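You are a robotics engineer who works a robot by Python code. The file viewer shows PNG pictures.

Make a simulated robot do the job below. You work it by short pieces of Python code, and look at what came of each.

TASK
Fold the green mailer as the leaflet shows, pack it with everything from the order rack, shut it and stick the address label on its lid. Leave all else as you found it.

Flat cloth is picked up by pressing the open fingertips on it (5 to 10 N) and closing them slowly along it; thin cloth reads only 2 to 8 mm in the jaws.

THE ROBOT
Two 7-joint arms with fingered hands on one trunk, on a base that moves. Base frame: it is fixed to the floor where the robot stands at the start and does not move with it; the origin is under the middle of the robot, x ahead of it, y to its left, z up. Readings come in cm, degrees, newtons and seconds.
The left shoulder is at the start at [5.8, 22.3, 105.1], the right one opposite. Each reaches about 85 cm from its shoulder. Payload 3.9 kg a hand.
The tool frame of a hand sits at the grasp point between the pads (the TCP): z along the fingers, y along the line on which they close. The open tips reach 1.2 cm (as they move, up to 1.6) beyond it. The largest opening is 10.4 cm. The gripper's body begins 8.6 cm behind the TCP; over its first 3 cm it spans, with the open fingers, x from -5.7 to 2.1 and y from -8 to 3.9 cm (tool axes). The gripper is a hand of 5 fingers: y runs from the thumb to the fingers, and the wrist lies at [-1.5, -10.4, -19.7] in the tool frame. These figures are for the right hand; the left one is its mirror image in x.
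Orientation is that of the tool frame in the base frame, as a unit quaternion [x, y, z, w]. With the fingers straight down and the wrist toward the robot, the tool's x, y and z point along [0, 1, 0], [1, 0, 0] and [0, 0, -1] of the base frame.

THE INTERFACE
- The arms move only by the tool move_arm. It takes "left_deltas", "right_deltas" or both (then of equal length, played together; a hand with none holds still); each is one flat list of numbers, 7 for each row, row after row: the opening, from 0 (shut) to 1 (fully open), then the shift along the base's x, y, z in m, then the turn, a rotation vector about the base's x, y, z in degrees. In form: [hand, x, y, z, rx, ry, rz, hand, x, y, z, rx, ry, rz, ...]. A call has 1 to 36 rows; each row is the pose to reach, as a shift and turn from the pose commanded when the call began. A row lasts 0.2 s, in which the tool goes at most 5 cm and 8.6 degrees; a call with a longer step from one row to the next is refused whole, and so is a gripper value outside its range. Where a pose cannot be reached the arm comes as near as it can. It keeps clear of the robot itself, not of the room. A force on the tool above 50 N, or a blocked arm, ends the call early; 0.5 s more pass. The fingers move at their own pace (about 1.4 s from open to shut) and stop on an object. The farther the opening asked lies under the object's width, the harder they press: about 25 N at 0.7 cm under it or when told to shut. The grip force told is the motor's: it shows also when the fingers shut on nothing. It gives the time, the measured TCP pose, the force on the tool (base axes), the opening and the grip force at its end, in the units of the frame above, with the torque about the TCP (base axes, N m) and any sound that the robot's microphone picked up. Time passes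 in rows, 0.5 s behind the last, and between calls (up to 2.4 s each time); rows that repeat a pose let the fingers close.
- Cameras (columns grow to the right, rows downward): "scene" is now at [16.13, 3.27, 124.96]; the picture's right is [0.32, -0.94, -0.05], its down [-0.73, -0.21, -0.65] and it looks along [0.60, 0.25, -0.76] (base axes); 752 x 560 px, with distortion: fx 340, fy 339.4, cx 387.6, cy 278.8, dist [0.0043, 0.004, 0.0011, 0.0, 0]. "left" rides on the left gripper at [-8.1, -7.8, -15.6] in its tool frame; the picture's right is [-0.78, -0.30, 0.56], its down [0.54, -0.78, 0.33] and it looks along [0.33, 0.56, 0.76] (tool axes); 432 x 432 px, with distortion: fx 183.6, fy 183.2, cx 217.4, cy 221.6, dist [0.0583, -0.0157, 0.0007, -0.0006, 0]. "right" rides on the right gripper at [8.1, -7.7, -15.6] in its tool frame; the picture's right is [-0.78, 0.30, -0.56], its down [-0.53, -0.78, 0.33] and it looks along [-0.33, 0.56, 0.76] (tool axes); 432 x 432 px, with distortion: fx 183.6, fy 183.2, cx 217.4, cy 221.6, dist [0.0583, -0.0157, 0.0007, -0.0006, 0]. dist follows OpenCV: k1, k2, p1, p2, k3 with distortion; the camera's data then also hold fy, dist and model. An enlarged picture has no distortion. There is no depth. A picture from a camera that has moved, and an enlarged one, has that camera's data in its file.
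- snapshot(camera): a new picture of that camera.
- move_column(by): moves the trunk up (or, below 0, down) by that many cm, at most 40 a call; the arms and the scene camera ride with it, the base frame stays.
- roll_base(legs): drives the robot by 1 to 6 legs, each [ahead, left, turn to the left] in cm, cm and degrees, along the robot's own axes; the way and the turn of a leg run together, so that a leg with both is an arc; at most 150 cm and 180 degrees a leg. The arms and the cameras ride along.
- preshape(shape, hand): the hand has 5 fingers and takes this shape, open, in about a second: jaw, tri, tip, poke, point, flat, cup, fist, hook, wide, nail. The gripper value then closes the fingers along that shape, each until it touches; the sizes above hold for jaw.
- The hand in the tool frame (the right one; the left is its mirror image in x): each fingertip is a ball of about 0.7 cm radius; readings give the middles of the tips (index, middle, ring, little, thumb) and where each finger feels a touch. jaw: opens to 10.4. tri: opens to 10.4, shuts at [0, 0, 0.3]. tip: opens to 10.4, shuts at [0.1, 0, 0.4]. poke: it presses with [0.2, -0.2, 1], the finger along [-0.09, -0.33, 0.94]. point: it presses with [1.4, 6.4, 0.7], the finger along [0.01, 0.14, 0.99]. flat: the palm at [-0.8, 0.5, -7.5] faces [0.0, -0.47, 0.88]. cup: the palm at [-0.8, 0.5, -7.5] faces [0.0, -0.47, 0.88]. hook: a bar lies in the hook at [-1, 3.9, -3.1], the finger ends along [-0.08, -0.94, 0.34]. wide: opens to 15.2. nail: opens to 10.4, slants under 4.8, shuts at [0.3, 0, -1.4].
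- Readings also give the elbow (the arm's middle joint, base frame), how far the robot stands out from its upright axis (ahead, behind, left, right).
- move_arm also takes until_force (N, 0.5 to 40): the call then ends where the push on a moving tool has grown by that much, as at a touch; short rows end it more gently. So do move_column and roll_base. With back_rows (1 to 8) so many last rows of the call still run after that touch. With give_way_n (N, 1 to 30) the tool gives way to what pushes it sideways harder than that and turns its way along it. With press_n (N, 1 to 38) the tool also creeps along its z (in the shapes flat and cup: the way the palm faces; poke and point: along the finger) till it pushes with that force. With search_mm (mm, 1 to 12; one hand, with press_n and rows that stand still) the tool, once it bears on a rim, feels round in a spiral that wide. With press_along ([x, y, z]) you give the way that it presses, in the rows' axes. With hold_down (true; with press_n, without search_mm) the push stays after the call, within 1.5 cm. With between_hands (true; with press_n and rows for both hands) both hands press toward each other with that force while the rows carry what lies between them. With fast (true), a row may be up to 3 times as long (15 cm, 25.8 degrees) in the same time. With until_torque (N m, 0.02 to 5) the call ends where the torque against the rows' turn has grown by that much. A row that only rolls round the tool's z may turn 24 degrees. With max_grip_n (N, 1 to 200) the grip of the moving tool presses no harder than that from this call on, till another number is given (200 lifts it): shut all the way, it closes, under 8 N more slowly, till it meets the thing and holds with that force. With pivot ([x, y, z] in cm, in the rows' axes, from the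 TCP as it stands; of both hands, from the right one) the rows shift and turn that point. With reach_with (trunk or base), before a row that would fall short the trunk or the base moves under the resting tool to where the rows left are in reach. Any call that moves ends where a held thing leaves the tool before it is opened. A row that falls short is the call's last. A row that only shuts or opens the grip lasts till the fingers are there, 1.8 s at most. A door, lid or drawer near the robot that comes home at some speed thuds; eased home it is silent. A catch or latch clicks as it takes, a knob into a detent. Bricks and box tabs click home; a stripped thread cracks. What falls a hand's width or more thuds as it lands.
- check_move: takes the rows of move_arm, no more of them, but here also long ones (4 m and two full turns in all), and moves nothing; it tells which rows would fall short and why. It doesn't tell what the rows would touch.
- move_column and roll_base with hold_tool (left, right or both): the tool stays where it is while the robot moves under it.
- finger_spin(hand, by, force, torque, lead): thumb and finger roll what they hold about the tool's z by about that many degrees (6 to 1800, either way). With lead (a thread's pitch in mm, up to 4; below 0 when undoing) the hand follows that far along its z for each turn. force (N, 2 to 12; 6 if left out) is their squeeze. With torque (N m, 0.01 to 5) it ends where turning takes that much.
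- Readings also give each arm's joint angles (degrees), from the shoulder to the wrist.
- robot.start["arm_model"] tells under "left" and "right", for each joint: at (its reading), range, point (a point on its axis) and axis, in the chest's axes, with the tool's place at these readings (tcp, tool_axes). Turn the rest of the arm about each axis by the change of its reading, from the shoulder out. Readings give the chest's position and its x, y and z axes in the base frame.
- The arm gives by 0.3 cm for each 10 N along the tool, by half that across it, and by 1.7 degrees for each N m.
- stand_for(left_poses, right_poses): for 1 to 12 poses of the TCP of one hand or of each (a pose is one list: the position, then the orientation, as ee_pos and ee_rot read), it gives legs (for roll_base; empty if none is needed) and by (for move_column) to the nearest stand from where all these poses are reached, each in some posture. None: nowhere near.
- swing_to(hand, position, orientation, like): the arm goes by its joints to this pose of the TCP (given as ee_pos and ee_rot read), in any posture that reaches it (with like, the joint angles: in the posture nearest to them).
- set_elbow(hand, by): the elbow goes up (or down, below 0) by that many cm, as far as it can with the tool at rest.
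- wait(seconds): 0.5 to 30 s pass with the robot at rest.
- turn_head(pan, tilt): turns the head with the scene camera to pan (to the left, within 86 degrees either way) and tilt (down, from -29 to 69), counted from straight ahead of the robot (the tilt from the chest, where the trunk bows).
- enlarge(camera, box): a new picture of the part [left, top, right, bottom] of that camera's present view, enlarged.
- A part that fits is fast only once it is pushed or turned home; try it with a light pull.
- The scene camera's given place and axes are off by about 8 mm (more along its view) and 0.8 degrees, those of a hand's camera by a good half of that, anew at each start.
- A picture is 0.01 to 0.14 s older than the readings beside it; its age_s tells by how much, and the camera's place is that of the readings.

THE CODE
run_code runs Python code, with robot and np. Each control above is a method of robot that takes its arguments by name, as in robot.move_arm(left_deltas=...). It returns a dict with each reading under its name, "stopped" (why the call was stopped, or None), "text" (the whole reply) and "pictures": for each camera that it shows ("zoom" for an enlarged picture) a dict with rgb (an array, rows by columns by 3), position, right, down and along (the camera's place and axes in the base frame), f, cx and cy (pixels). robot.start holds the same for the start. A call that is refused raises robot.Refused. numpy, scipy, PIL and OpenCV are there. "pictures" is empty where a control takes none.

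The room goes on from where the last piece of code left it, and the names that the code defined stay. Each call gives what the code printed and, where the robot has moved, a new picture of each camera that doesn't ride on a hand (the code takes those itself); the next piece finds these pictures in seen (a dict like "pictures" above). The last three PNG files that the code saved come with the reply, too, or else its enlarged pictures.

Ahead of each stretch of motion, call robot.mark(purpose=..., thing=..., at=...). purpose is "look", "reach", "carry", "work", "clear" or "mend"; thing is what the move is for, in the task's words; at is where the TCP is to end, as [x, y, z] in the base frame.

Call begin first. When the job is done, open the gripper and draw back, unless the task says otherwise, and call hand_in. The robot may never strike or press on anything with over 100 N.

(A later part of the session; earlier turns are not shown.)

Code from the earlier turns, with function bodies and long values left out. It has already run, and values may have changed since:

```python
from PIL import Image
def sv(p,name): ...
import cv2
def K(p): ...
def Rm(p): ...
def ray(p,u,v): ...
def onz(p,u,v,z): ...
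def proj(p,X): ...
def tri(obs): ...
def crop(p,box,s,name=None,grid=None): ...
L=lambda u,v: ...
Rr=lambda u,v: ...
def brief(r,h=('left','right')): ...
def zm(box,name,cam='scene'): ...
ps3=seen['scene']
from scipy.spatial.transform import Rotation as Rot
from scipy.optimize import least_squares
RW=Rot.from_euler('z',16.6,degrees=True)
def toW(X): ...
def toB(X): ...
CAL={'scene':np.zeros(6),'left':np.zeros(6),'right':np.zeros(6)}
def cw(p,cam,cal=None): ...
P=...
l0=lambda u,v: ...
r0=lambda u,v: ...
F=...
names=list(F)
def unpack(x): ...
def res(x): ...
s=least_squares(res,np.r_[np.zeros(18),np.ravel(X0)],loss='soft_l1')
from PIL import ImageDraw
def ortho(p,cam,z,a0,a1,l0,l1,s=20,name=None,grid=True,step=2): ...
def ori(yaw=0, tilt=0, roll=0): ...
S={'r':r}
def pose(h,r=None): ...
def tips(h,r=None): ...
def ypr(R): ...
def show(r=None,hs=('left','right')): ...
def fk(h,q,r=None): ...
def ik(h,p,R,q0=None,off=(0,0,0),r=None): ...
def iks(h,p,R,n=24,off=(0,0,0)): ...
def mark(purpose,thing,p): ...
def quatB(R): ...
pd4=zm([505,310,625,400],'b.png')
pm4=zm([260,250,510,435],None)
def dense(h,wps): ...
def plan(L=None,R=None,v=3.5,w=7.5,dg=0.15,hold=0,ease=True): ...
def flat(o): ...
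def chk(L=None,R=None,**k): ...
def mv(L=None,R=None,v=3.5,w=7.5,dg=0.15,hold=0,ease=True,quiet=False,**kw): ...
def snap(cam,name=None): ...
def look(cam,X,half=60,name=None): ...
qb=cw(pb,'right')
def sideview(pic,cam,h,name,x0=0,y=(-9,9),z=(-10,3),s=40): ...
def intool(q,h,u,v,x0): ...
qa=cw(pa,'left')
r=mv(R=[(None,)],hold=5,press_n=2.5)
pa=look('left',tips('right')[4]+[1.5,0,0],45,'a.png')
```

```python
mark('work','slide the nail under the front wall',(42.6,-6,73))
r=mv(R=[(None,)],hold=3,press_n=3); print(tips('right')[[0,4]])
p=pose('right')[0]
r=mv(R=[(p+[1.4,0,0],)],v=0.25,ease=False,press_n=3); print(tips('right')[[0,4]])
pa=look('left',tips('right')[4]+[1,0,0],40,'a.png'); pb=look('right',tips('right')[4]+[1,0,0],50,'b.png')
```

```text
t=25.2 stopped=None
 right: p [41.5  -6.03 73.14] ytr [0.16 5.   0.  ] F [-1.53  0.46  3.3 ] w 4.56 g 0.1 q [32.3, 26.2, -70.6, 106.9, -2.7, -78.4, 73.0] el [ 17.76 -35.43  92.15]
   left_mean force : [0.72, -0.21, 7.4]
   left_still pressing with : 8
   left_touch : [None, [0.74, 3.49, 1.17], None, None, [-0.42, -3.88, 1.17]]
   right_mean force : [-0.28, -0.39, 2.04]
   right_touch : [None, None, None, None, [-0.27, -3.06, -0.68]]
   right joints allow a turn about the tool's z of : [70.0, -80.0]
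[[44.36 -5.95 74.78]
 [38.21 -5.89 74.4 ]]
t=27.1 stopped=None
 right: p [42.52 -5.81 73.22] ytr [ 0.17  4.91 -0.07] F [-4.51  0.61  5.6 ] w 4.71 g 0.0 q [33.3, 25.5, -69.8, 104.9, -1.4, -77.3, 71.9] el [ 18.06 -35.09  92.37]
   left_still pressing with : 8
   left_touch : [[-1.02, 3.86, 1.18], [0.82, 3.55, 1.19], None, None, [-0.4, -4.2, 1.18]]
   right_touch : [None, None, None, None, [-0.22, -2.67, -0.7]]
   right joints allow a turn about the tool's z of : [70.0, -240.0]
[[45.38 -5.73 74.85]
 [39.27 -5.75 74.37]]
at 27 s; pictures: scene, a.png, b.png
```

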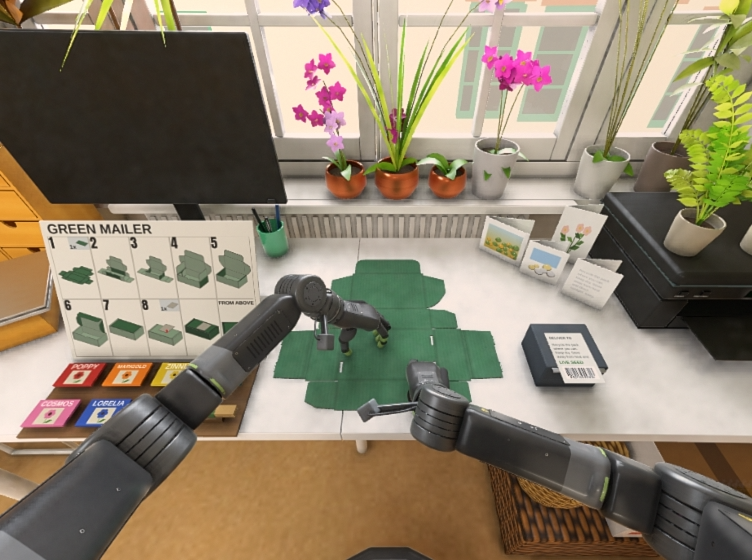

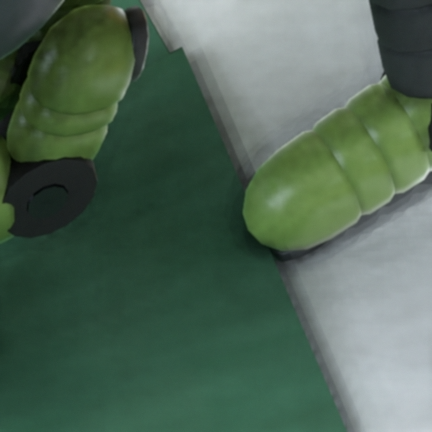

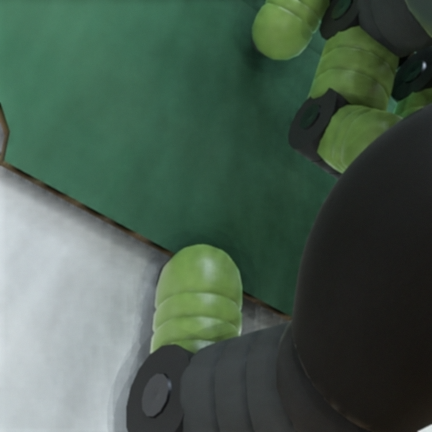

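```python
mark('work','fold the front wall up',(42.9,-5.8,74.8))
p=pose('right')[0]
r=mv(R=[(p+[0.0,0,0.5],),(p+[0.05,0,1.0],),(p+[0.17,0,1.6],)],v=0.35,ease=False); print(tips('right')[[0,4]])
pa=look('left',tips('right')[4]+[1,0,0],70,'a.png'); pb=look('right',tips('right')[4]+[1,0,0],70,'b.png')
```

```text
t=28.8 stopped=None
 right: p [43.02 -6.14 74.6 ] ytr [ 0.17  5.13 -0.18] F [-0.19  0.06 -0.1 ] w 4.55 g 0.1 q [34.2, 25.8, -68.8, 106.7, -0.4, -79.1, 70.9] el [ 18.39 -35.19  92.57]
   left_still pressing with : 8
   left_touch : [None, [0.8, 3.59, 1.18], None, None, [-0.38, -4.1, 1.19]]
   right joints allow a turn about the tool's z of : [70.0, -240.0]
[[45.87 -6.05 76.24]
 [39.83 -5.97 75.81]]
at 29 s; pictures: scene, a.png, b.png
```

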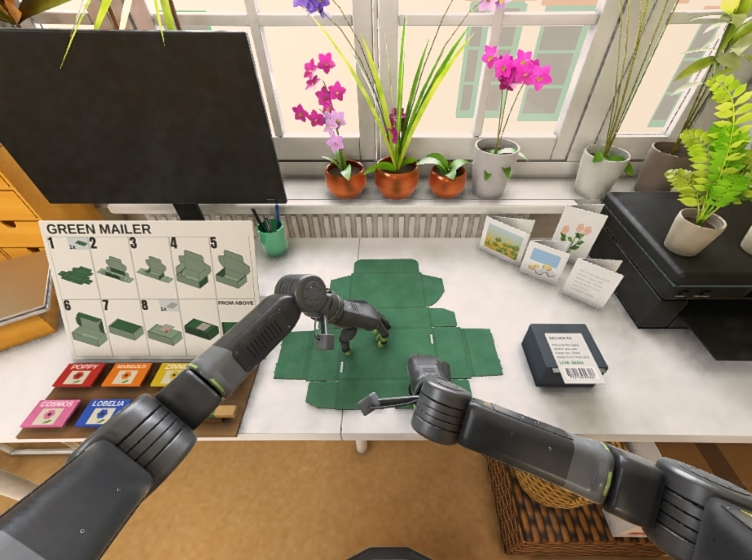

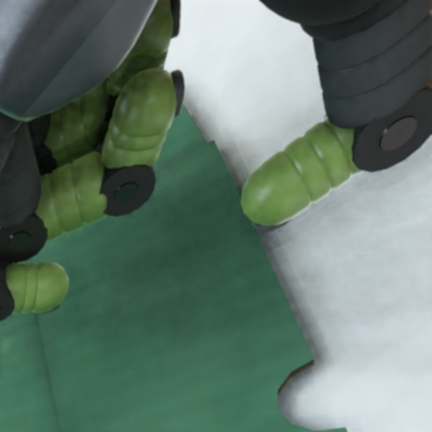

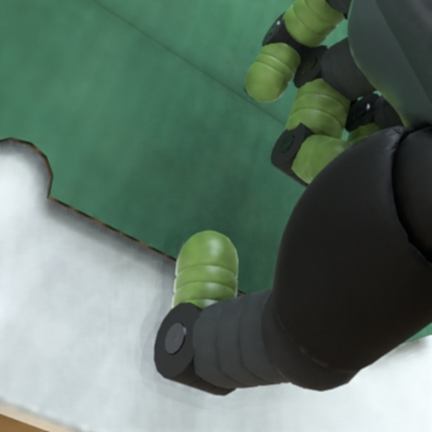

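```python
mark('mend','front wall of the green mailer',(42.8,-5,74.5))
r=mv(R=[((42.6,-5,75.2),ori(0,7),0.655)],v=1,dg=0.06,hold=1); print(r['right_fingertips'],tips('right')[[0,4]])
pa=look('left',tips('right')[4]+[0,0,0],45,'a.png'); pb=look('right',tips('right')[4]+[1,0,0],60,'b.png')
pc=zm([260,250,510,435],None); ortho(pc,'scene',73.9,34,88,-28,28,16,'c.png');
```

```text
t=30.5 stopped=None
 right: p [42.41 -4.83 75.22] ytr [ 0.26  6.46 -0.06] F [ 0.09  0.29 -0.9 ] w 6.87 g 0.1 q [33.7, 24.2, -69.6, 107.5, -2.9, -80.8, 71.7] el [ 18.5  -34.35  92.22]
   left_still pressing with : 8
   left_touch : [[-0.99, 3.66, 1.13], [0.79, 3.42, 1.2], None, None, [-0.41, -3.64, 1.14]]
   right joints allow a turn about the tool's z of : [70.0, -250.0]
[[-0.02, 4.11, 0.06], [-0.91, -0.37, -4.69], [-2.56, -0.68, -5.48], [-3.56, -0.82, -6.15], [-0.02, -4.17, -0.08]] [[46.5  -4.83 75.62]
 [38.26 -4.87 74.83]]
at 31 s; pictures: scene, a.png, b.png, c.png
```

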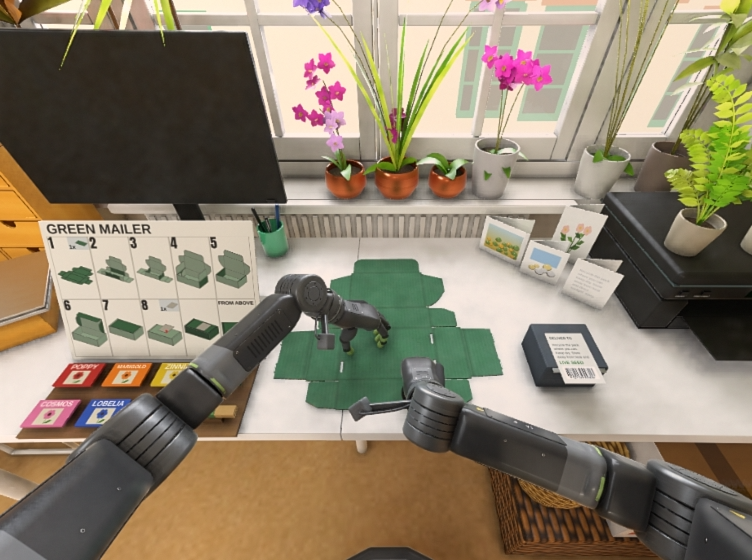

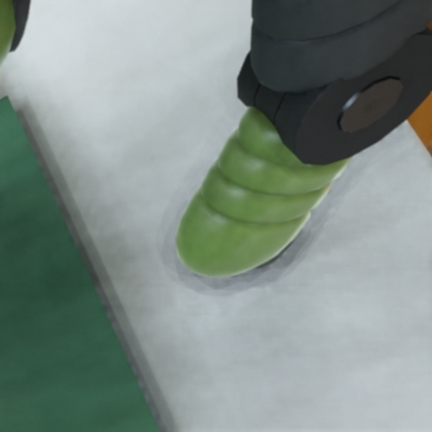

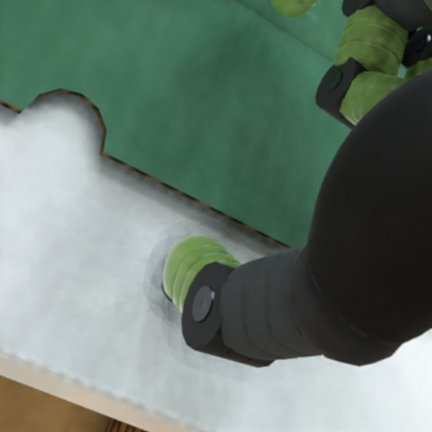

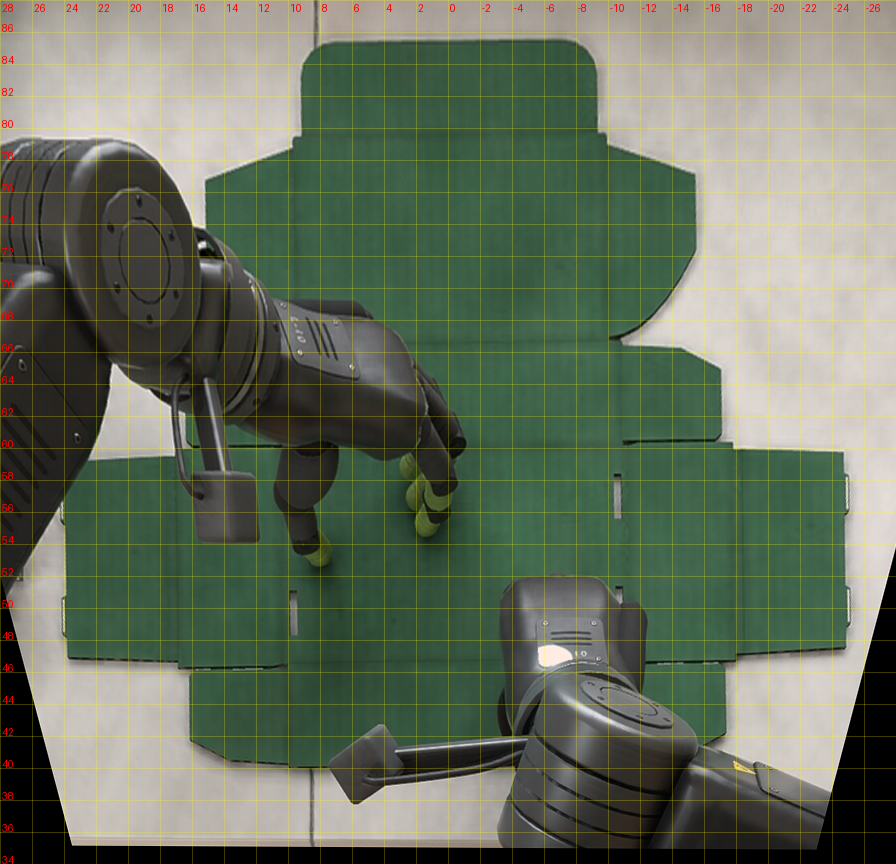

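```python
p,R=pose('right')
X,e=tri([(cw(pa,'left'),372,107),(cw(pb,'right'),203,302)]); print('hub',X,e,R.inv().apply(X-p))
X2,e=tri([(cw(pa,'left'),222,234),(cw(pb,'right'),197,268)]); print('ball',X2,e,R.inv().apply(X2-p))
d=X2-X; print(np.degrees(np.arctan2(-d[2],d[0])),np.hypot(d[0],d[2]))
```

```text
hub [36.89 -4.12 76.59] [array([-2.8, -2.5]), array([-2.6,  0.5])] [ 0.73 -5.33 -1.98]
ball [38.18 -4.97 74.33] [array([-1.4, -1.3]), array([-1.3,  0.3])] [-0.12 -4.3   0.41]
60.280482447737 2.599510672636487
at 31 s; pictures: none, as the robot has not moved
```

```python
def at(X,R,off): return np.array(X,float)-R.apply(off)
TH=np.array([0,-4.17,-0.08]); Rs=ori(0,30)
mark('work','slide the nail under the front wall',at((39.7,-4.5,74.4),Rs,TH))
r=mv(R=[(at((38.7,-4.5,74.9),ori(0,18),TH),ori(0,18)),(at((38.9,-4.5,74.6),Rs,TH),Rs)],w=6,v=1.5); print(tips('right')[[0,4]])
r=mv([(None,)],hold=1,press_n=14,hold_down=True,quiet=True)
r=mv(R=[(None,)],hold=3,press_n=3,press_along=[0,0,-1]); print(tips('right')[[0,4]])
pa=look('left',tips('right')[4]+[0,0,0],35,'a.png'); pb=look('right',tips('right')[4]+[1,0,0],50,'b.png')
```

```text
t=32.9 stopped=None
 right: p [42.73 -4.52 76.61] ytr [-0.43 30.36  0.33] F [-0.56 -0.14  0.8 ] w 6.69 g 0.0 q [27.4, 25.5, -77.0, 107.8, -36.6, -76.6, 85.8] el [ 15.34 -35.03  90.6 ]
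   left_still pressing with : 8
   left_touch : [[-0.9, 3.61, 1.16], [0.83, 3.35, 1.17], None, None, [-0.42, -3.73, 1.13]]
   right joints allow a turn about the tool's z of : [80.0, -120.0]
[[46.31 -4.56 78.64]
 [39.05 -4.6  74.5 ]]
t=34.6 stopped=None
 right: p [42.61 -4.48 76.37] ytr [-0.46 30.29  0.44] F [-0.26 -0.86  2.2 ] w 6.73 g 0.0 q [27.3, 25.3, -77.0, 107.6, -36.6, -76.5, 85.8] el [ 15.43 -34.94  90.8 ]
   left_mean force : [0.55, 0.24, 13.59]
   left_still pressing with : 14
   left_touch : [[-0.96, 3.54, 1.22], [0.78, 3.41, 1.19], None, None, [-0.39, -3.76, 1.1]]
   right_mean force : [-0.13, -0.58, 2.44]
   right_touch : [None, None, None, None, [0.31, -4.27, 0.8]]
   right joints allow a turn about the tool's z of : [80.0, -120.0]
[[46.19 -4.53 78.39]
 [39.07 -4.54 74.3 ]]
at 35 s; pictures: scene, a.png, b.png
```

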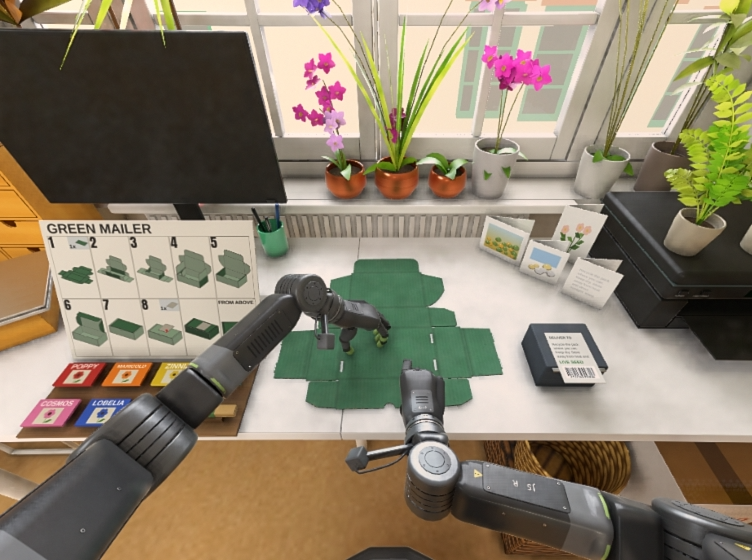

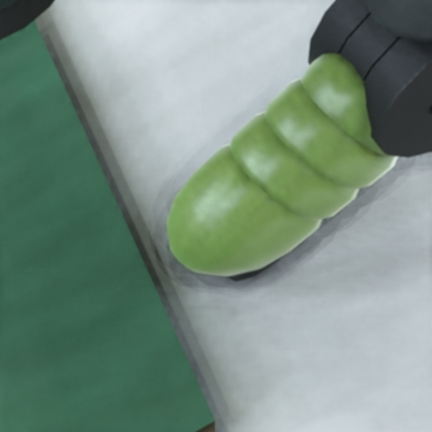

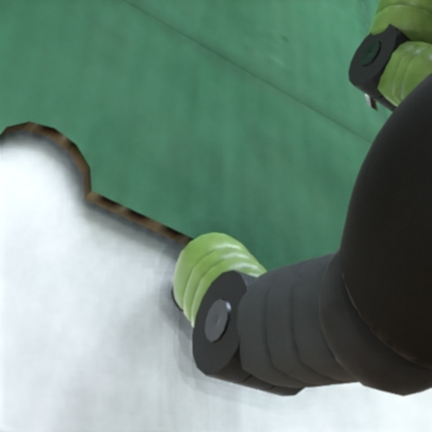

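```python
p=pose('right')[0]
r=mv(R=[(p+[1.15,0,0],)],v=0.2,ease=False,hold=1,press_n=3,press_along=[0,0,-1]); print(tips('right')[[0,4]],r['right_fingertips'][4])
pa=look('left',tips('right')[4]+[0,0,0],35,'a.png'); pb=look('right',tips('right')[4]+[1,0,0],50,'b.png')
```

```text
t=36.6 stopped=None
 right: p [43.57 -4.43 76.51] ytr [-0.27 29.76  0.29] F [-5.18 -1.27  2.4 ] w 6.67 g 0.0 q [28.2, 25.0, -76.1, 106.6, -34.9, -75.5, 85.0] el [ 15.92 -34.67  90.79]
   left_still pressing with : 14
   left_touch : [[-0.92, 3.61, 1.18], [0.74, 3.4, 1.21], None, None, [-0.47, -3.68, 1.14]]
   right_touch : [None, None, None, None, [-0.5, -4.34, 0.82]]
   right joints allow a turn about the tool's z of : [80.0, -110.0]
[[47.17 -4.47 78.5 ]
 [39.82 -4.57 74.46]] [-0.16, -4.27, -0.08]
at 37 s; pictures: scene, a.png, b.png
```

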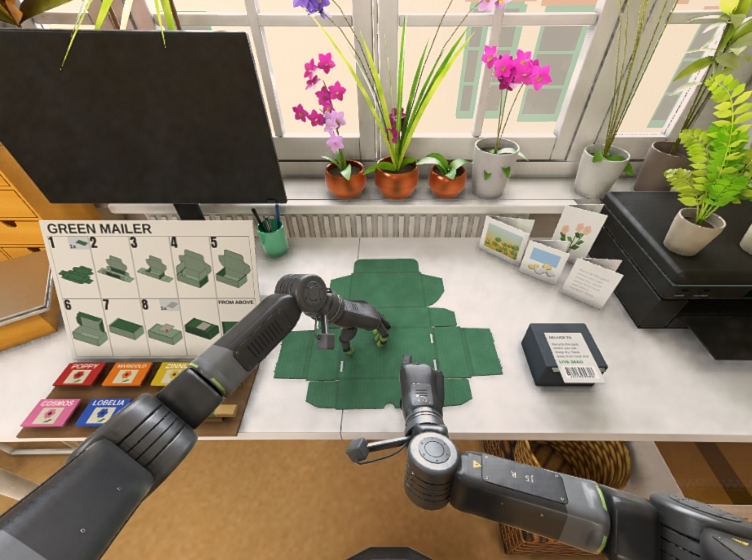

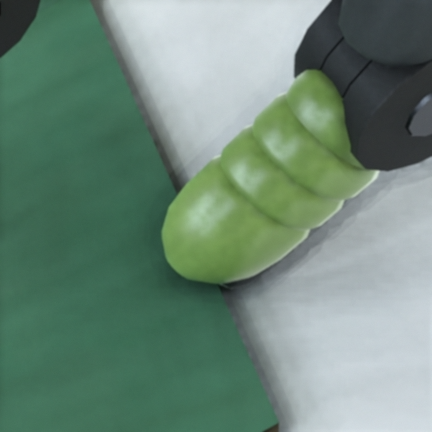

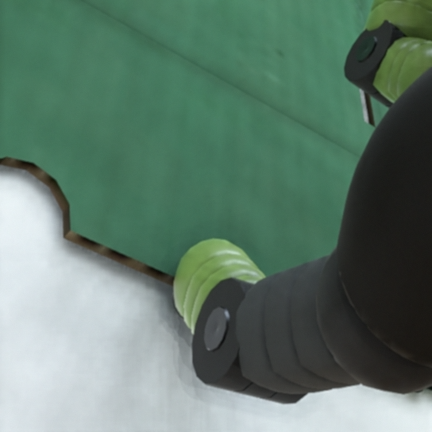

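```python
fw=[float(v) for v in RW.apply([1,0,0])]
p=pose('right')[0]
mark('work','fold the front wall up',p+[0.1,0,1.0])
r=mv(R=[(p+[0,0,1.0],)],v=0.2,ease=False,press_n=3,press_along=fw); print(tips('right')[[0,4]],r['right_fingertips'][4])
pa=look('left',tips('right')[4]+[0,0,0],70,'a.png'); pb=look('right',tips('right')[4]+[1,0,0],50,'b.png'); look('scene',(43,0,74),100,'c.png');
```

```text
t=38.2 stopped=None
 right: p [43.66 -4.45 77.34] ytr [-0.4  30.42  0.23] F [ 0.19 -0.06  0.1 ] w 6.75 g 0.0 q [28.3, 25.1, -75.7, 107.9, -35.1, -76.2, 84.2] el [ 16.1  -35.11  90.53]
   left_still pressing with : 14
   left_touch : [[-0.94, 3.62, 1.17], [0.79, 3.43, 1.12], None, None, [-0.48, -3.85, 1.15]]
   right joints allow a turn about the tool's z of : [80.0, -110.0]
[[47.23 -4.49 79.37]
 [40.07 -4.55 75.27]] [-0.13, -4.14, -0.03]
at 38 s; pictures: scene, a.png, b.png, c.png
```

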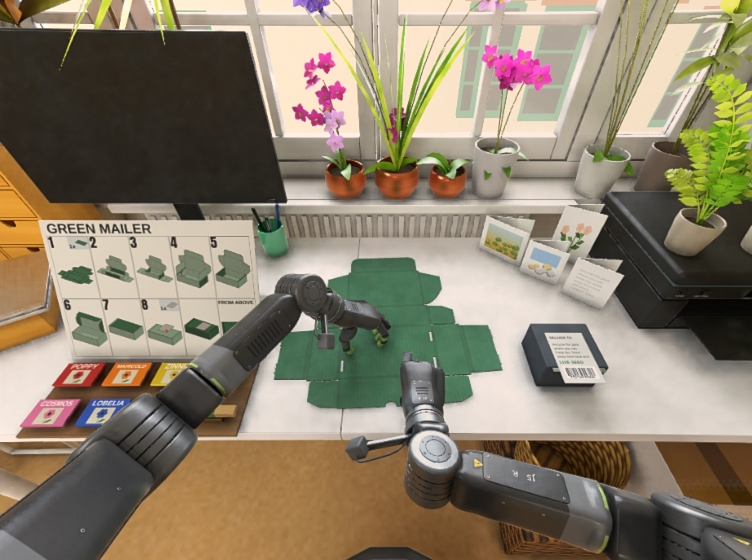

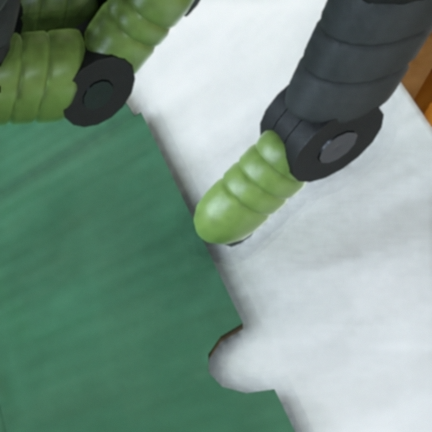

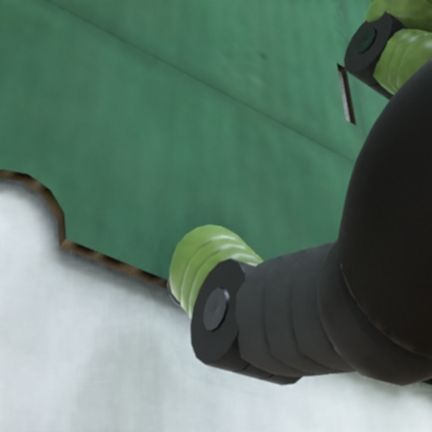

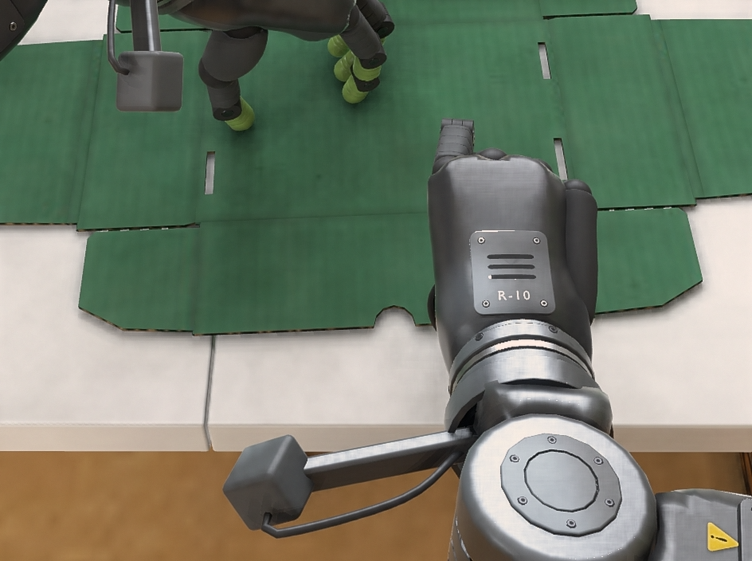

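```python
sv(pm4,'a.png')
q=cw(pm4,'scene')
for n,Xi in zip(names,X_:=unpack(s.x)[1]): print(n,proj(q,Xi)[0])
```

```text
WLn [ 41.45 386.11]
WLf [ 78.49 246.66]
ELn [135.71 458.69]
sLn [245.57 354.48]
sLf [254.72 273.92]
sRn [528.67 355.48]
sRf [519.57 274.77]
LWL [219.01  92.66]
LWR [555.56  93.11]
EBL [184.39 195.42]
WRn [733.61 387.72]
WRf [696.13 248.06]
FL [224.95 483.78]
seam [245.79 558.48]
ERn [638.16 459.06]
at 38 s; pictures: a.png
```

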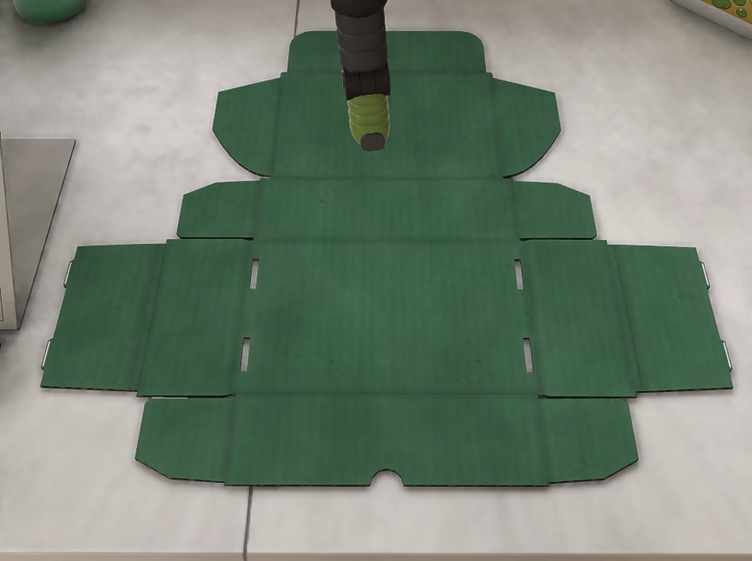

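```python
for n,uv in dict(WLn=(41,386),WLf=(78,246),ELn=(135,458),sLn=(245,355),sLf=(254.5,274),sRn=(528,355),sRf=(519,274),LWL=(219,92),LWR=(555,93),EBL=(184,195),WRn=(733,387),WRf=(696,247),FL=(224,484),ERn=(638,460)).items(): F[n]['pm4']=uv
P['pm4']=(pm4,'scene'); del F['ERn']['pl0']; del F['seam']; names=list(F)
pc=look('scene',(43,0,74),100)
KN=[(pc,'scene',tips('left')[4],(240,117)),(pc,'scene',tips('left')[0],(354,91)),(pa,'left',tips('right')[4],(218,220)),(pb,'right',tips('right')[4],(203,259))]
def res(x):
    cal,X=unpack(x); C={k:cw(p,c,cal) for k,(p,c) in P.items()}; out=[]
    for n,Xi in zip(names,X):
        for k,uv in F[n].items(): out+=list((proj(C[k],Xi)[0]-uv)/(1.0 if k in('pr0','pl0') else 2.5 if k=='pz0' else 1.2))
        if n[0]!='s': out.append((Xi[2]-73.72)/0.08)
    for p_,c,Xk,uv in KN: out+=list((proj(cw(p_,c,cal),Xk)[0]-uv)/3)
    out+=list(cal['scene']/[.45,.45,.7,.5,.5,.5])+list(cal['left']/[.25,.25,.4,.3,.3,.3])+list(cal['right']/[.25,.25,.4,.3,.3,.3])
    return np.array(out)
X0=[tri([(cw(*P[k]),*uv) for k,uv in F[n].items()])[0] for n in names]
s=least_squares(res,np.r_[CAL['scene'],CAL['left'],CAL['right'],np.ravel(X0)],loss='soft_l1')
cal,X=unpack(s.x); print(cal); CAL.update(cal)
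for n,Xi in zip(names,X): print(n,Xi)
print(np.abs(s.fun).max(),np.sqrt((s.fun**2).mean()),s.fun[-26:-18]*3)
ortho(pm4,'scene',73.72,34,88,-28,28,18,'a.png');
```

```text
{'scene': array([-0.08,  0.14,  0.06,  0.15, -0.28, -0.39]), 'left': array([ 0.22, -0.13, -0.29,  0.17, -0.  , -0.01]), 'right': array([ 0.48,  0.19,  0.63,  0.35,  0.04, -0.31])}
WLn [47.06 23.69 73.76]
WLf [59.21 23.59 73.77]
ELn [41.68 16.18 73.75]
sLn [49.4   9.57 73.88]
sLf [56.45  9.5  73.83]
sRn [ 49.2  -10.72  73.87]
sRf [ 56.22 -10.78  73.86]
LWL [76.56 14.41 73.72]
LWR [ 76.22 -16.14  73.75]
EBL [64.43 15.97 73.72]
WRn [ 46.62 -24.84  73.73]
WRf [ 58.76 -24.97  73.73]
FL [39.94 10.09 73.7 ]
ERn [ 41.41 -17.21  73.71]
1.9073555137272045 0.4774168332500924 [-0.9  -0.89 -3.53 -0.16  1.15 -3.35  4.04  2.72]
at 38 s; pictures: a.png
```

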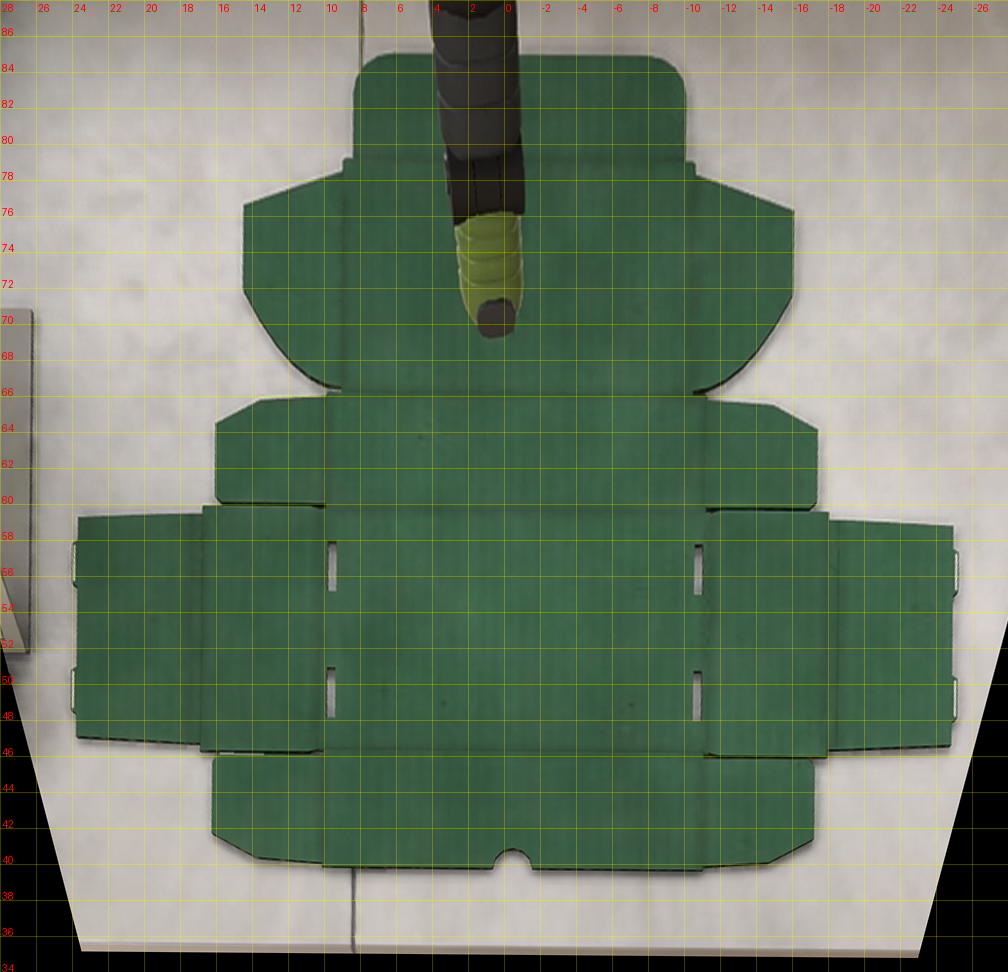

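```python
ZT=73.5
BX=dict(a=52.92,l=-0.62,z=73.72,yaw=-0.55,pitch=0,roll=0,F=0,B=0,FL=0,FR=0,BL=0,BR=0,OL=0,OR=0,SL=0,SR=0,IL=0,IR=0,lid=0,WL=0,WR=0,T=0)
def Tm(R=None,t=(0,0,0)):
    M=np.eye(4); M[:3,3]=t
    if R is not None: M[:3,:3]=R.as_matrix()
    return M
def hinge(pt,ax,deg):
    R=Rot.from_rotvec(np.array(ax,float)*deg,degrees=True); pt=np.array([*pt,0.]); return Tm(R,pt-R.apply(pt))
def frames(b):
    B0=Tm(Rot.from_euler('ZYX',[b['yaw'],-b['pitch'],b['roll']],degrees=True),(b['a'],b['l'],b['z'])); f={'base':B0}
    f['F']=B0@hinge((-6.72,0),(0,1,0),b['F']); f['B']=B0@hinge((6.72,0),(0,-1,0),b['B'])
    f['lid']=f['B']@hinge((13.2,0),(0,-1,0),b['lid']); f['T']=f['lid']@hinge((26.25,0),(0,-1,0),b['T'])
    for s_,k in((1,'L'),(-1,'R')):
        f['F'+k]=f['F']@hinge((0,10.5*s_),(s_,0,0),b['F'+k]); f['B'+k]=f['B']@hinge((0,10.5*s_),(s_,0,0),b['B'+k])
        f['W'+k]=f['lid']@hinge((0,9.75*s_),(s_,0,0),b['W'+k])
        f['O'+k]=B0@hinge((0,11*s_),(s_,0,0),b['O'+k]); f['S'+k]=f['O'+k]@hinge((0,17.4*s_),(s_,0,0),b['S'+k]); f['I'+k]=f['S'+k]@hinge((0,18.1*s_),(s_,0,0),b['I'+k])
    return f
def sym(x): return x+[(u,-v) for u,v in x[::-1]]
ear=[(6.95,10.5),(6.95,16.4),(7.25,16.7),(11.35,16.7),(12.75,14.3),(12.95,10.5)]
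PO=dict(base=sym([(-6.72,11),(6.72,11)]),F=sym([(-6.72,10.55),(-13.15,10.55),(-13.15,1.15),(-12.35,.8),(-12.0,0)]),B=sym([(6.72,10.55),(13.2,10.55)]),lid=sym([(13.2,9.78),(26.25,9.78)]),T=sym([(26.25,9.22),(30.2,9.22),(31.5,8.7),(32.1,7.3)]))
for s_,k in((1,'L'),(-1,'R')):
    m=lambda x:[(u,v*s_) for u,v in x]
    PO['B'+k]=m(ear); PO['F'+k]=m([(-u,v) for u,v in ear]); PO['W'+k]=m([(13.35,9.75),(13.6,11.0),(14.6,12.4),(16.5,14.0),(18.8,15.28),(23.5,15.28),(25.45,9.75)])
    PO['O'+k]=m([(-6.85,11),(-6.85,17.4),(6.85,17.4),(6.85,11)]); PO['S'+k]=m([(-6.45,17.4),(-6.4,18.1),(6.4,18.1),(6.45,17.4)]); PO['I'+k]=m([(-6.4,18.1),(-6.08,24.28),(6.08,24.28),(6.4,18.1)])
def bp(k,u,v,n=0,b=None,**ch):
    b=dict(b or BX,**ch); return (frames(b)[k]@np.array([u,v,n,1.]))[:3]
def polys(b):
    f=frames(b); return {k:(f[k]@np.array([[u,v,0,1.] for u,v in x]).T).T[:,:3] for k,x in PO.items()}
def over(p,cam,name,b=None,sc=None):
    q=cw(p,cam); I=Image.fromarray(p['rgb']); sc=sc or (1 if I.width>500 else 1.6); I=I.resize((int(I.width*sc),int(I.height*sc)),Image.BICUBIC); D=ImageDraw.Draw(I,'RGBA')
    for k,x in polys(b or BX).items():
        if (((x-q['position'])@q['along'])<1).any(): continue
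        uv=[tuple((a+.5)*sc-.5) for a in proj(q,x)]; D.line(uv+uv[:1],fill=(255,60,255,170),width=1)
    I.save(name)
def fitpts(keys,obs,b=None,keep=True):
    b=dict(b or BX); ob=[(cw(p,c),k,uv_,px) for p,c,k,uv_,px in obs]
    def f(x):
        bb=dict(b,**dict(zip(keys,x))); fr=frames(bb)
        return np.concatenate([proj(q,(fr[k]@np.array([*uv_,0,1.]))[:3])[0]-px for q,k,uv_,px in ob])
    s=least_squares(f,[b[k] for k in keys],loss='soft_l1',f_scale=2); out=dict(zip(keys,s.x.round(2).tolist())); print(out,'res',s.fun.round(0))
    if keep: BX.update(out)
    return out
from scipy.optimize import minimize
def masks(p):
    hsv=cv2.cvtColor(np.ascontiguousarray(p['rgb']),cv2.COLOR_RGB2HSV).astype(int); h,s_,v=hsv[...,0],hsv[...,1],hsv[...,2]
    g=(h>55)&(h<88)&(s_>60); bg=(~g)&(((v>135)&(s_<60))|((h>8)&(h<25)&(s_>110)&(v>80)))
    return g,bg
def fitsil(keys,pics,b=None,keep=True,step=None):
    b=dict(b or BX); D=[(cw(p,c),*masks(p)) for p,c in pics]
    def f(x):
        ps=polys(dict(b,**dict(zip(keys,x)))); e=0
        for q,g,bg in D:
            m=np.zeros(g.shape,np.uint8)
            for x_ in ps.values():
                if (((x_-q['position'])@q['along'])<1).any(): continue
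                cv2.fillPoly(m,[(proj(q,x_)*16).astype(np.int32)],255,cv2.LINE_AA,4)
            m=m/255.; e+=(m*bg).sum()+((1-m)*g).sum()
        return e
    x0=np.array([b[k] for k in keys],float); st=np.array([0.6 if k in('a','l','z') else 2 if k in('yaw','pitch','roll') else 8 for k in keys])
    for it in range(2):
        s=minimize(f,x0,method='Nelder-Mead',options=dict(initial_simplex=np.vstack([x0,x0+np.diag(st)]),xatol=.03,fatol=3,maxfev=500)); x0=s.x; st=-st/2
    out=dict(zip(keys,s.x.round(2).tolist())); print(out,round(s.fun))
    if keep: BX.update(out)
    return out
pc=zm([260,250,510,435],None); fitsil(['a','l','yaw'],[(pc,'scene')]); over(pc,'scene','a.png')
qd=cw(pd4,'scene'); q3=cw(ps3,'scene')
for n,u in dict(botNL=(199,478),botNR=(555,478),botFL=(111,212)).items(): print(n,onz(qd,*u,ZT))
print(tri([(qd,167,89),(q3,565,258)]),tri([(qd,380,458),(q3,612,329)]),tri([(qd,636,458),(q3,664,328)]),tri([(qd,254,147),(q3,585,269)]),tri([(qd,481,147),(q3,624,269)]))
```

```text
{'a': 53.57, 'l': -0.58, 'yaw': 2.13} 3442
botNL [ 44.71 -31.13  73.5 ]
botNR [ 44.62 -43.    73.5 ]
botFL [ 55.36 -31.3   73.5 ]
(array([ 56.45, -31.97,  79.4 ]), [array([-0.3, -0.4]), array([0.1, 0.1])]) (array([ 41.43, -33.34,  80.63]), [array([0.7, 2.3]), array([-0.1, -0.5])]) (array([ 41.49, -41.04,  80.59]), [array([-0.3, -0.8]), array([0. , 0.1])]) (array([ 52.4, -33.1,  81.3]), [array([1.1, 1.8]), array([-0.2, -0.4])]) (array([ 56.63, -44.52,  75.86]), [array([-2.5, -3.9]), array([0.5, 0.8])])
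at 38 s; pictures: a.png
```

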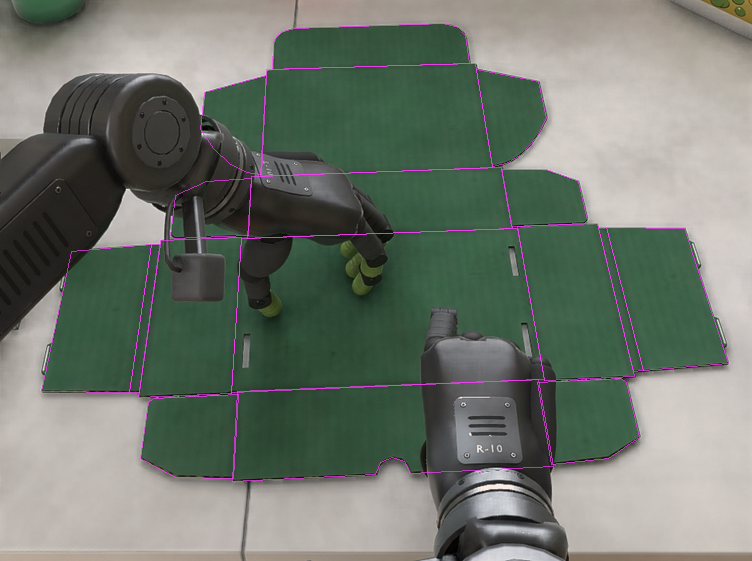

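```python
p=pose('right')[0]
mark('clear','front wall of the green mailer',p+[-6.5,0,0.5])
r=mv(R=[(p+[-1,0,0.5],),(p+[-6.5,0,0.5],)],v=2.5,quiet=True)
p,R=pose('left')
mark('work','pull the green mailer to the table edge',p+[-5,0,0])
r=mv([(p+[-5,0,0],ori(-72.7))],v=0.9,press_n=7,hold_down=True)
pc=zm([260,260,510,445],None); fitsil(['a','l','yaw'],[(pc,'scene')],dict(BX,a=49)); over(pc,'scene','a.png')
```

```text
t=41.6 stopped=None
 left: p [49.09  4.83 74.91] ytr [-72.41   0.18   0.19] F [ 2.92 -1.39  6.8 ] w 5.52 g 0.5 q [40.4, 21.2, -47.5, 78.4, 63.3, -63.6, -40.3] el [22.18 32.49 94.47]
   left_still pressing with : 7
   left_touch : [[-0.87, 3.76, 1.25], [0.7, 3.54, 1.2], None, None, [-0.25, -3.93, 1.18]]
   left joints allow a turn about the tool's z of : [80.0, -120.0]
{'a': 53.54, 'l': -0.59, 'yaw': 2.12} 1723
at 42 s; pictures: scene, a.png
```

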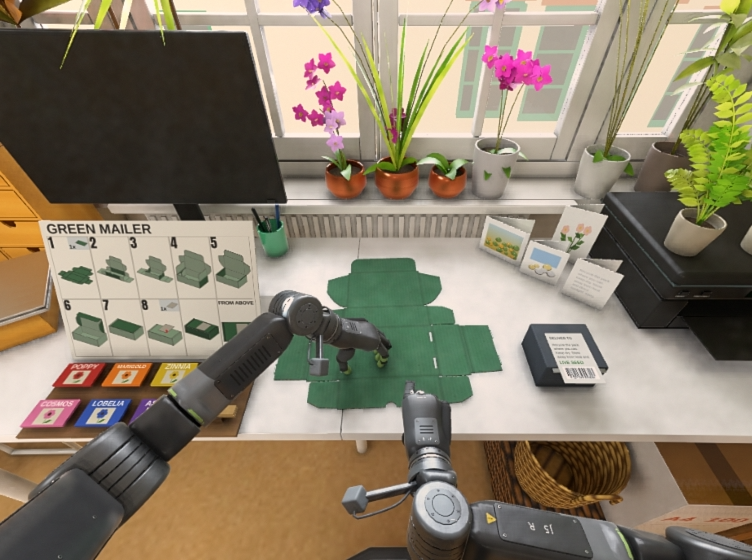

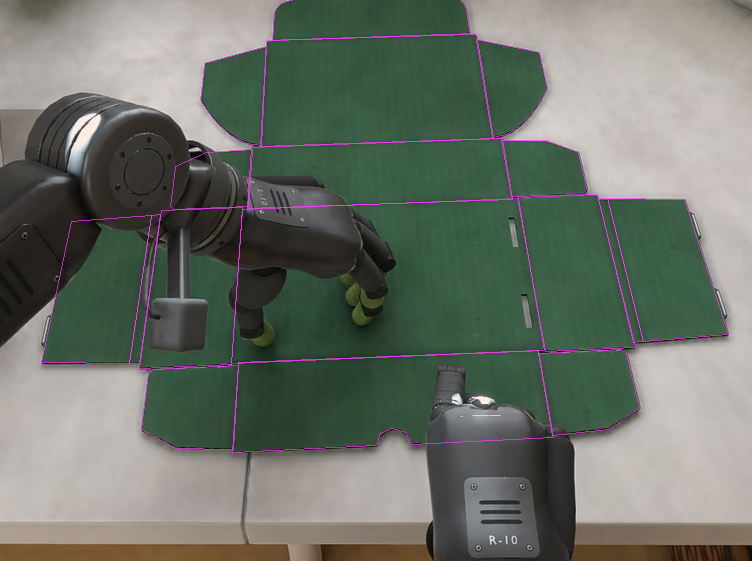

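```python
Rl=ori(-25,-7); MID=np.array([1,10.5,-1.9])
tg=at((55.5,-0.6,79),Rl,MID); print(tg)
mark('mend','pull the green mailer to the table edge',tg)
p,R=pose('left')
Lw=[(p+[0,0,2.5],None,0.7),(tg+[0,1.5,1],Rl,1.0)]
chk(Lw)
r=mv(Lw)
r=robot.preshape(shape='flat',hand='left'); S['r']=r; show(hs=['left']); print(r['left_fingertips'],tips('left'))
```

```text
[45.42  3.   78.39]
9 rows: every row is in reach
left fingertips at the last pose, as now bent (base frame): [[52.8, 50.4, 78.1], [53.0, 51.9, 78.0], [53.4, 53.5, 78.4], [54.0, 54.9, 79.6], [46.0, 52.0, 79.1]]
t=43.8 stopped=None
 left: p [45.11  4.69 78.79] ytr [-25.02  -7.52  -0.64] F [-0.98 -0.13  1.  ] w 10.14 g 0.1 q [32.6, 18.7, -45.5, 101.6, 24.2, -81.6, 24.2] el [19.35 31.18 91.43]
   left joints allow a turn about the tool's z of : [180.0, -70.0]
t=44.7 stopped=None
 left: p [45.12  4.68 78.82] ytr [-25.23  -7.69  -0.34] F [-0.4 -0.3  0. ] w 9.62 g 0.0 q [32.7, 18.7, -45.6, 101.6, 24.3, -81.7, 24.1] el [19.22 30.9  91.62]
[[-1.1, 9.32, -2.04], [0.95, 10.17, -1.66], [3.21, 9.46, -2.15], [5.39, 7.41, -3.27], [-4.78, 5.2, -4.57]] [[53.25 -0.36 79.6 ]
 [54.84  1.15 79.1 ]
 [55.23  3.47 79.67]
 [54.46  6.25 81.04]
 [48.31 -2.08 82.68]]
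at 45 s; pictures: scene
```

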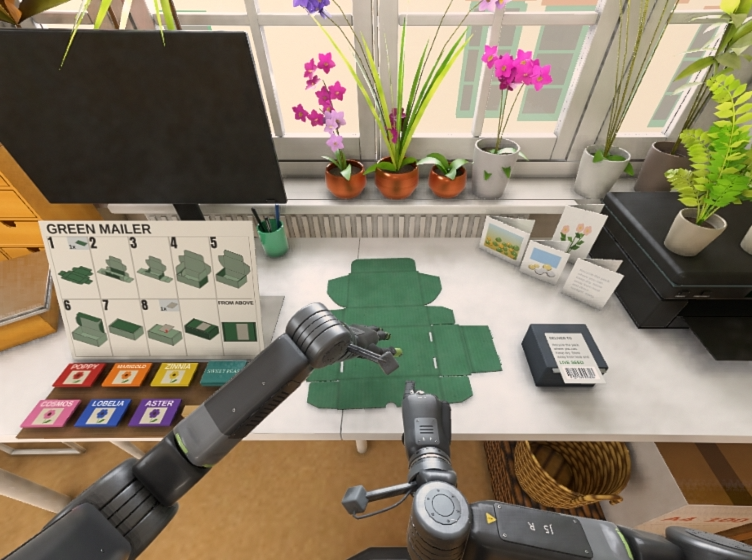

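```python
MID=np.array([0.95,10.17,-1.66]); Rl=ori(-25,-2); DN=[0,0,-1]
mark('work','pull the green mailer to the table edge',at((50.5,-0.6,74.4),Rl,MID))
r=mv([(at((55.5,-0.7,74.9),Rl,MID),Rl)],v=1.8,quiet=True)
r=mv([(None,)],hold=3,press_n=6,press_along=DN); print(tips('left'))
p,R=pose('left')
r=mv([(at(tips('left')[1]+[-5,0,0],ori(-28,-2),MID),ori(-28,-2))],v=1.0,press_n=6,press_along=DN,hold_down=True); print(tips('left'))
pc=zm([260,260,510,445],None); fitsil(['a','l','yaw'],[(pc,'scene')],dict(BX,a=49)); over(pc,'scene','a.png')
```

```text
t=47.6 stopped=None
 left: p [45.94  2.66 72.61] ytr [-25.2   -1.78  -0.13] F [ 0.13 -0.25  1.  ] w 9.62 g 0.1 q [27.4, 16.7, -48.3, 94.3, 15.8, -66.5, 24.8] el [16.87 30.05 89.92]
   left_mean force : [-0.11, -0.08, 0.28]
   left_touch : [None, [1.12, 10.71, -1.45], None, None, None]
   right_mean force : [-0.07, -0.32, 0.01]
   left joints allow a turn about the tool's z of : [130.0, -70.0]
[[54.15 -2.49 74.81]
 [56.19 -0.88 74.25]
 [56.26  1.43 74.71]
 [54.97  4.32 75.59]
 [49.46 -3.44 77.12]]
t=49.3 stopped=None
 left: p [41.67  3.12 72.38] ytr [-27.88  -1.73   0.24] F [-0.72  0.74  1.6 ] w 9.62 g 0.1 q [22.6, 20.2, -49.4, 102.0, 14.5, -67.3, 25.0] el [14.14 32.04 89.02]
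   left_still pressing with : 6
   left_touch : [None, [1.05, 10.91, -1.82], None, None, None]
   left joints allow a turn about the tool's z of : [200.0, -50.0]
[[49.61 -2.42 74.58]
 [51.94 -1.   74.33]
 [51.9   1.39 74.59]
 [50.86  4.43 75.55]
 [44.88 -3.17 76.87]]
{'a': 53.32, 'l': -0.58, 'yaw': 2.03} 2361
at 49 s; pictures: scene, a.png
```

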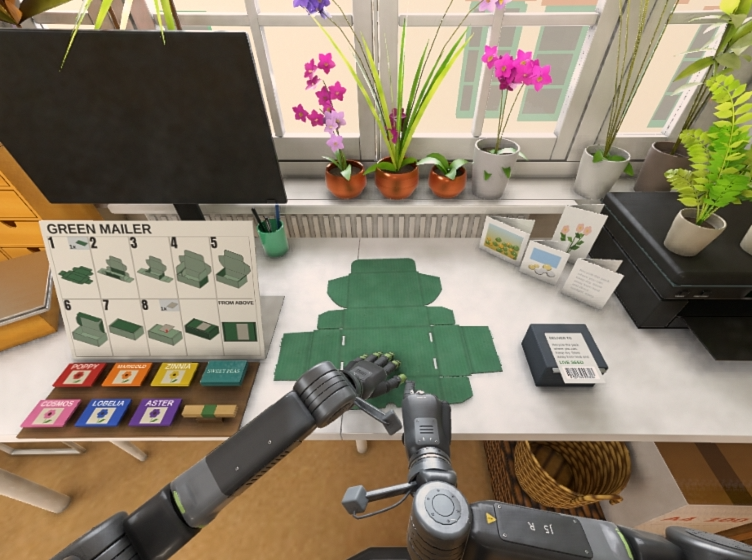

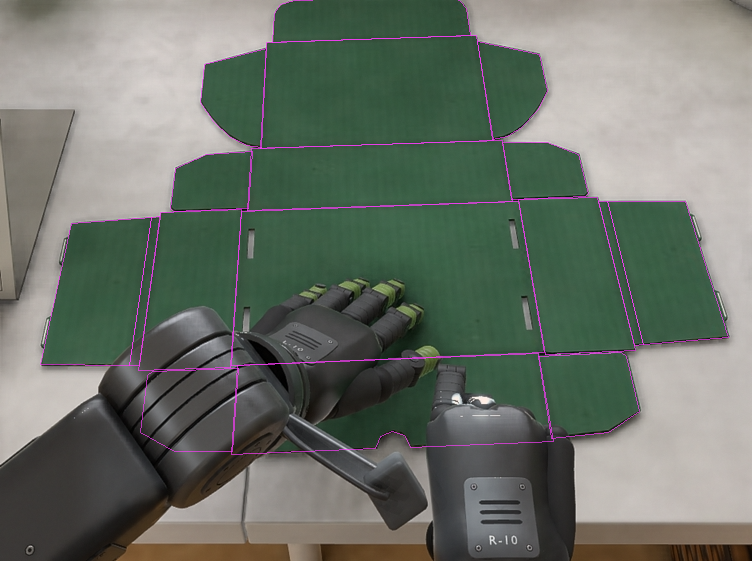

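```python
Rw=[((40,-14,84),ori(25,28)),((52,-21,84),ori(65,25))]
chk(R=Rw)
mark('reach','back wall and lid of the green mailer',(52,-21,84))
r=mv(R=Rw); show(hs=['left']); print(r['left_fingertips'])
p,R=pose('left'); chk([(p+[-14.8,0,0],)])
```

```text
10 rows: every row is in reach
right fingertips at the last pose, as now bent (base frame): [[63.8, 32.7, 85.6], [63.8, 26.7, 88.1], [65.3, 25.7, 88.6], [66.3, 25.2, 89.2], [62.6, 25.3, 82.2]]
t=52.5 stopped=None
 right: p [ 51.94 -20.74  83.81] ytr [64.77 24.99  0.27] F [-0.02 -0.41 -0.4 ] w 6.72 g 0.1 q [84.0, 52.5, -117.7, 80.2, 2.1, 31.5, 69.7] el [ 23.11 -47.45 114.33]
   left_still pressing with : 6
   left_touch : [None, [1.0, 10.65, -1.46], None, None, None]
   right joints allow a turn about the tool's z of : [210.0, -360.0]
t=52.5 stopped=None
 left: p [41.94  2.98 72.48] ytr [-27.88  -0.68   0.26] F [0.66 0.12 7.  ] w 9.62 g 0.1 q [22.0, 20.3, -49.4, 101.8, 13.6, -65.7, 25.3] el [13.95 31.97 89.44]
   left_still pressing with : 6
   left_touch : [None, [1.0, 10.65, -1.46], None, None, None]
   right joints allow a turn about the tool's z of : [210.0, -360.0]
[[-1.17, 9.54, -2.49], [0.99, 10.55, -1.95], [3.27, 9.78, -2.49], [5.45, 7.3, -3.32], [-4.03, 5.64, -4.68]]
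6 rows: every row is in reach
left fingertips at the last pose, as now bent (base frame): [[41.7, 41.6, 74.1], [43.1, 43.6, 73.6], [42.7, 46.0, 74.1], [40.8, 48.7, 75.0], [37.4, 39.6, 76.5]]
at 53 s; pictures: scene
```

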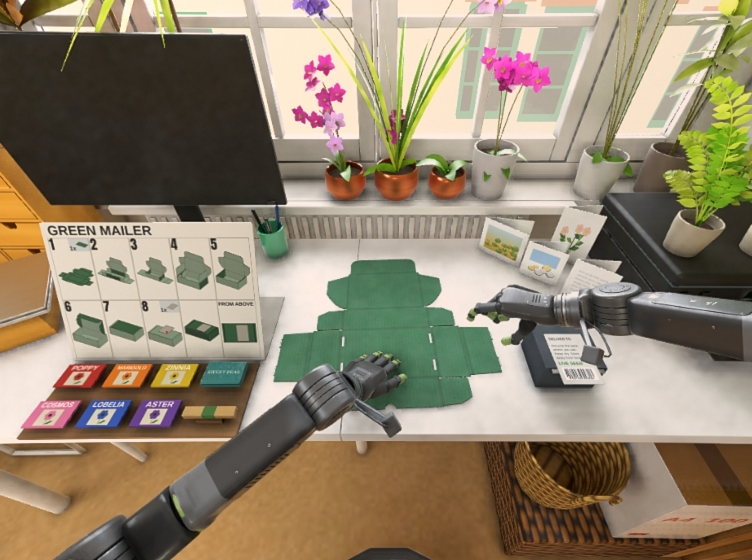

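```python
p,R=pose('left')
mark('work','pull the green mailer to the table edge',p+[-7,0,0])
r=mv([(p+[-7,0,0],)],v=1.2,press_n=6,press_along=DN,hold_down=True); print(tips('left')[:3])
pc=zm([260,260,510,445],None); fitsil(['a','l','yaw'],[(pc,'scene')],dict(BX,a=48)); over(pc,'scene','a.png')
```

```text
t=54.3 stopped=None
 left: p [35.04  2.87 72.38] ytr [-27.72  -0.68   0.26] F [ 2.33 -0.59  7.2 ] w 9.62 g 0.1 q [13.3, 23.3, -51.2, 113.3, 6.2, -69.2, 29.8] el [ 8.87 33.47 88.47]
   left_still pressing with : 6
   left_touch : [None, [1.18, 10.56, -1.5], None, None, None]
   left joints allow a turn about the tool's z of : [230.0, -70.0]
[[42.96 -2.63 74.75]
 [44.9  -1.05 74.22]
 [45.24  1.19 74.77]]
{'a': 51.2, 'l': -0.55, 'yaw': 1.47} 1680
at 54 s; pictures: scene, a.png
```

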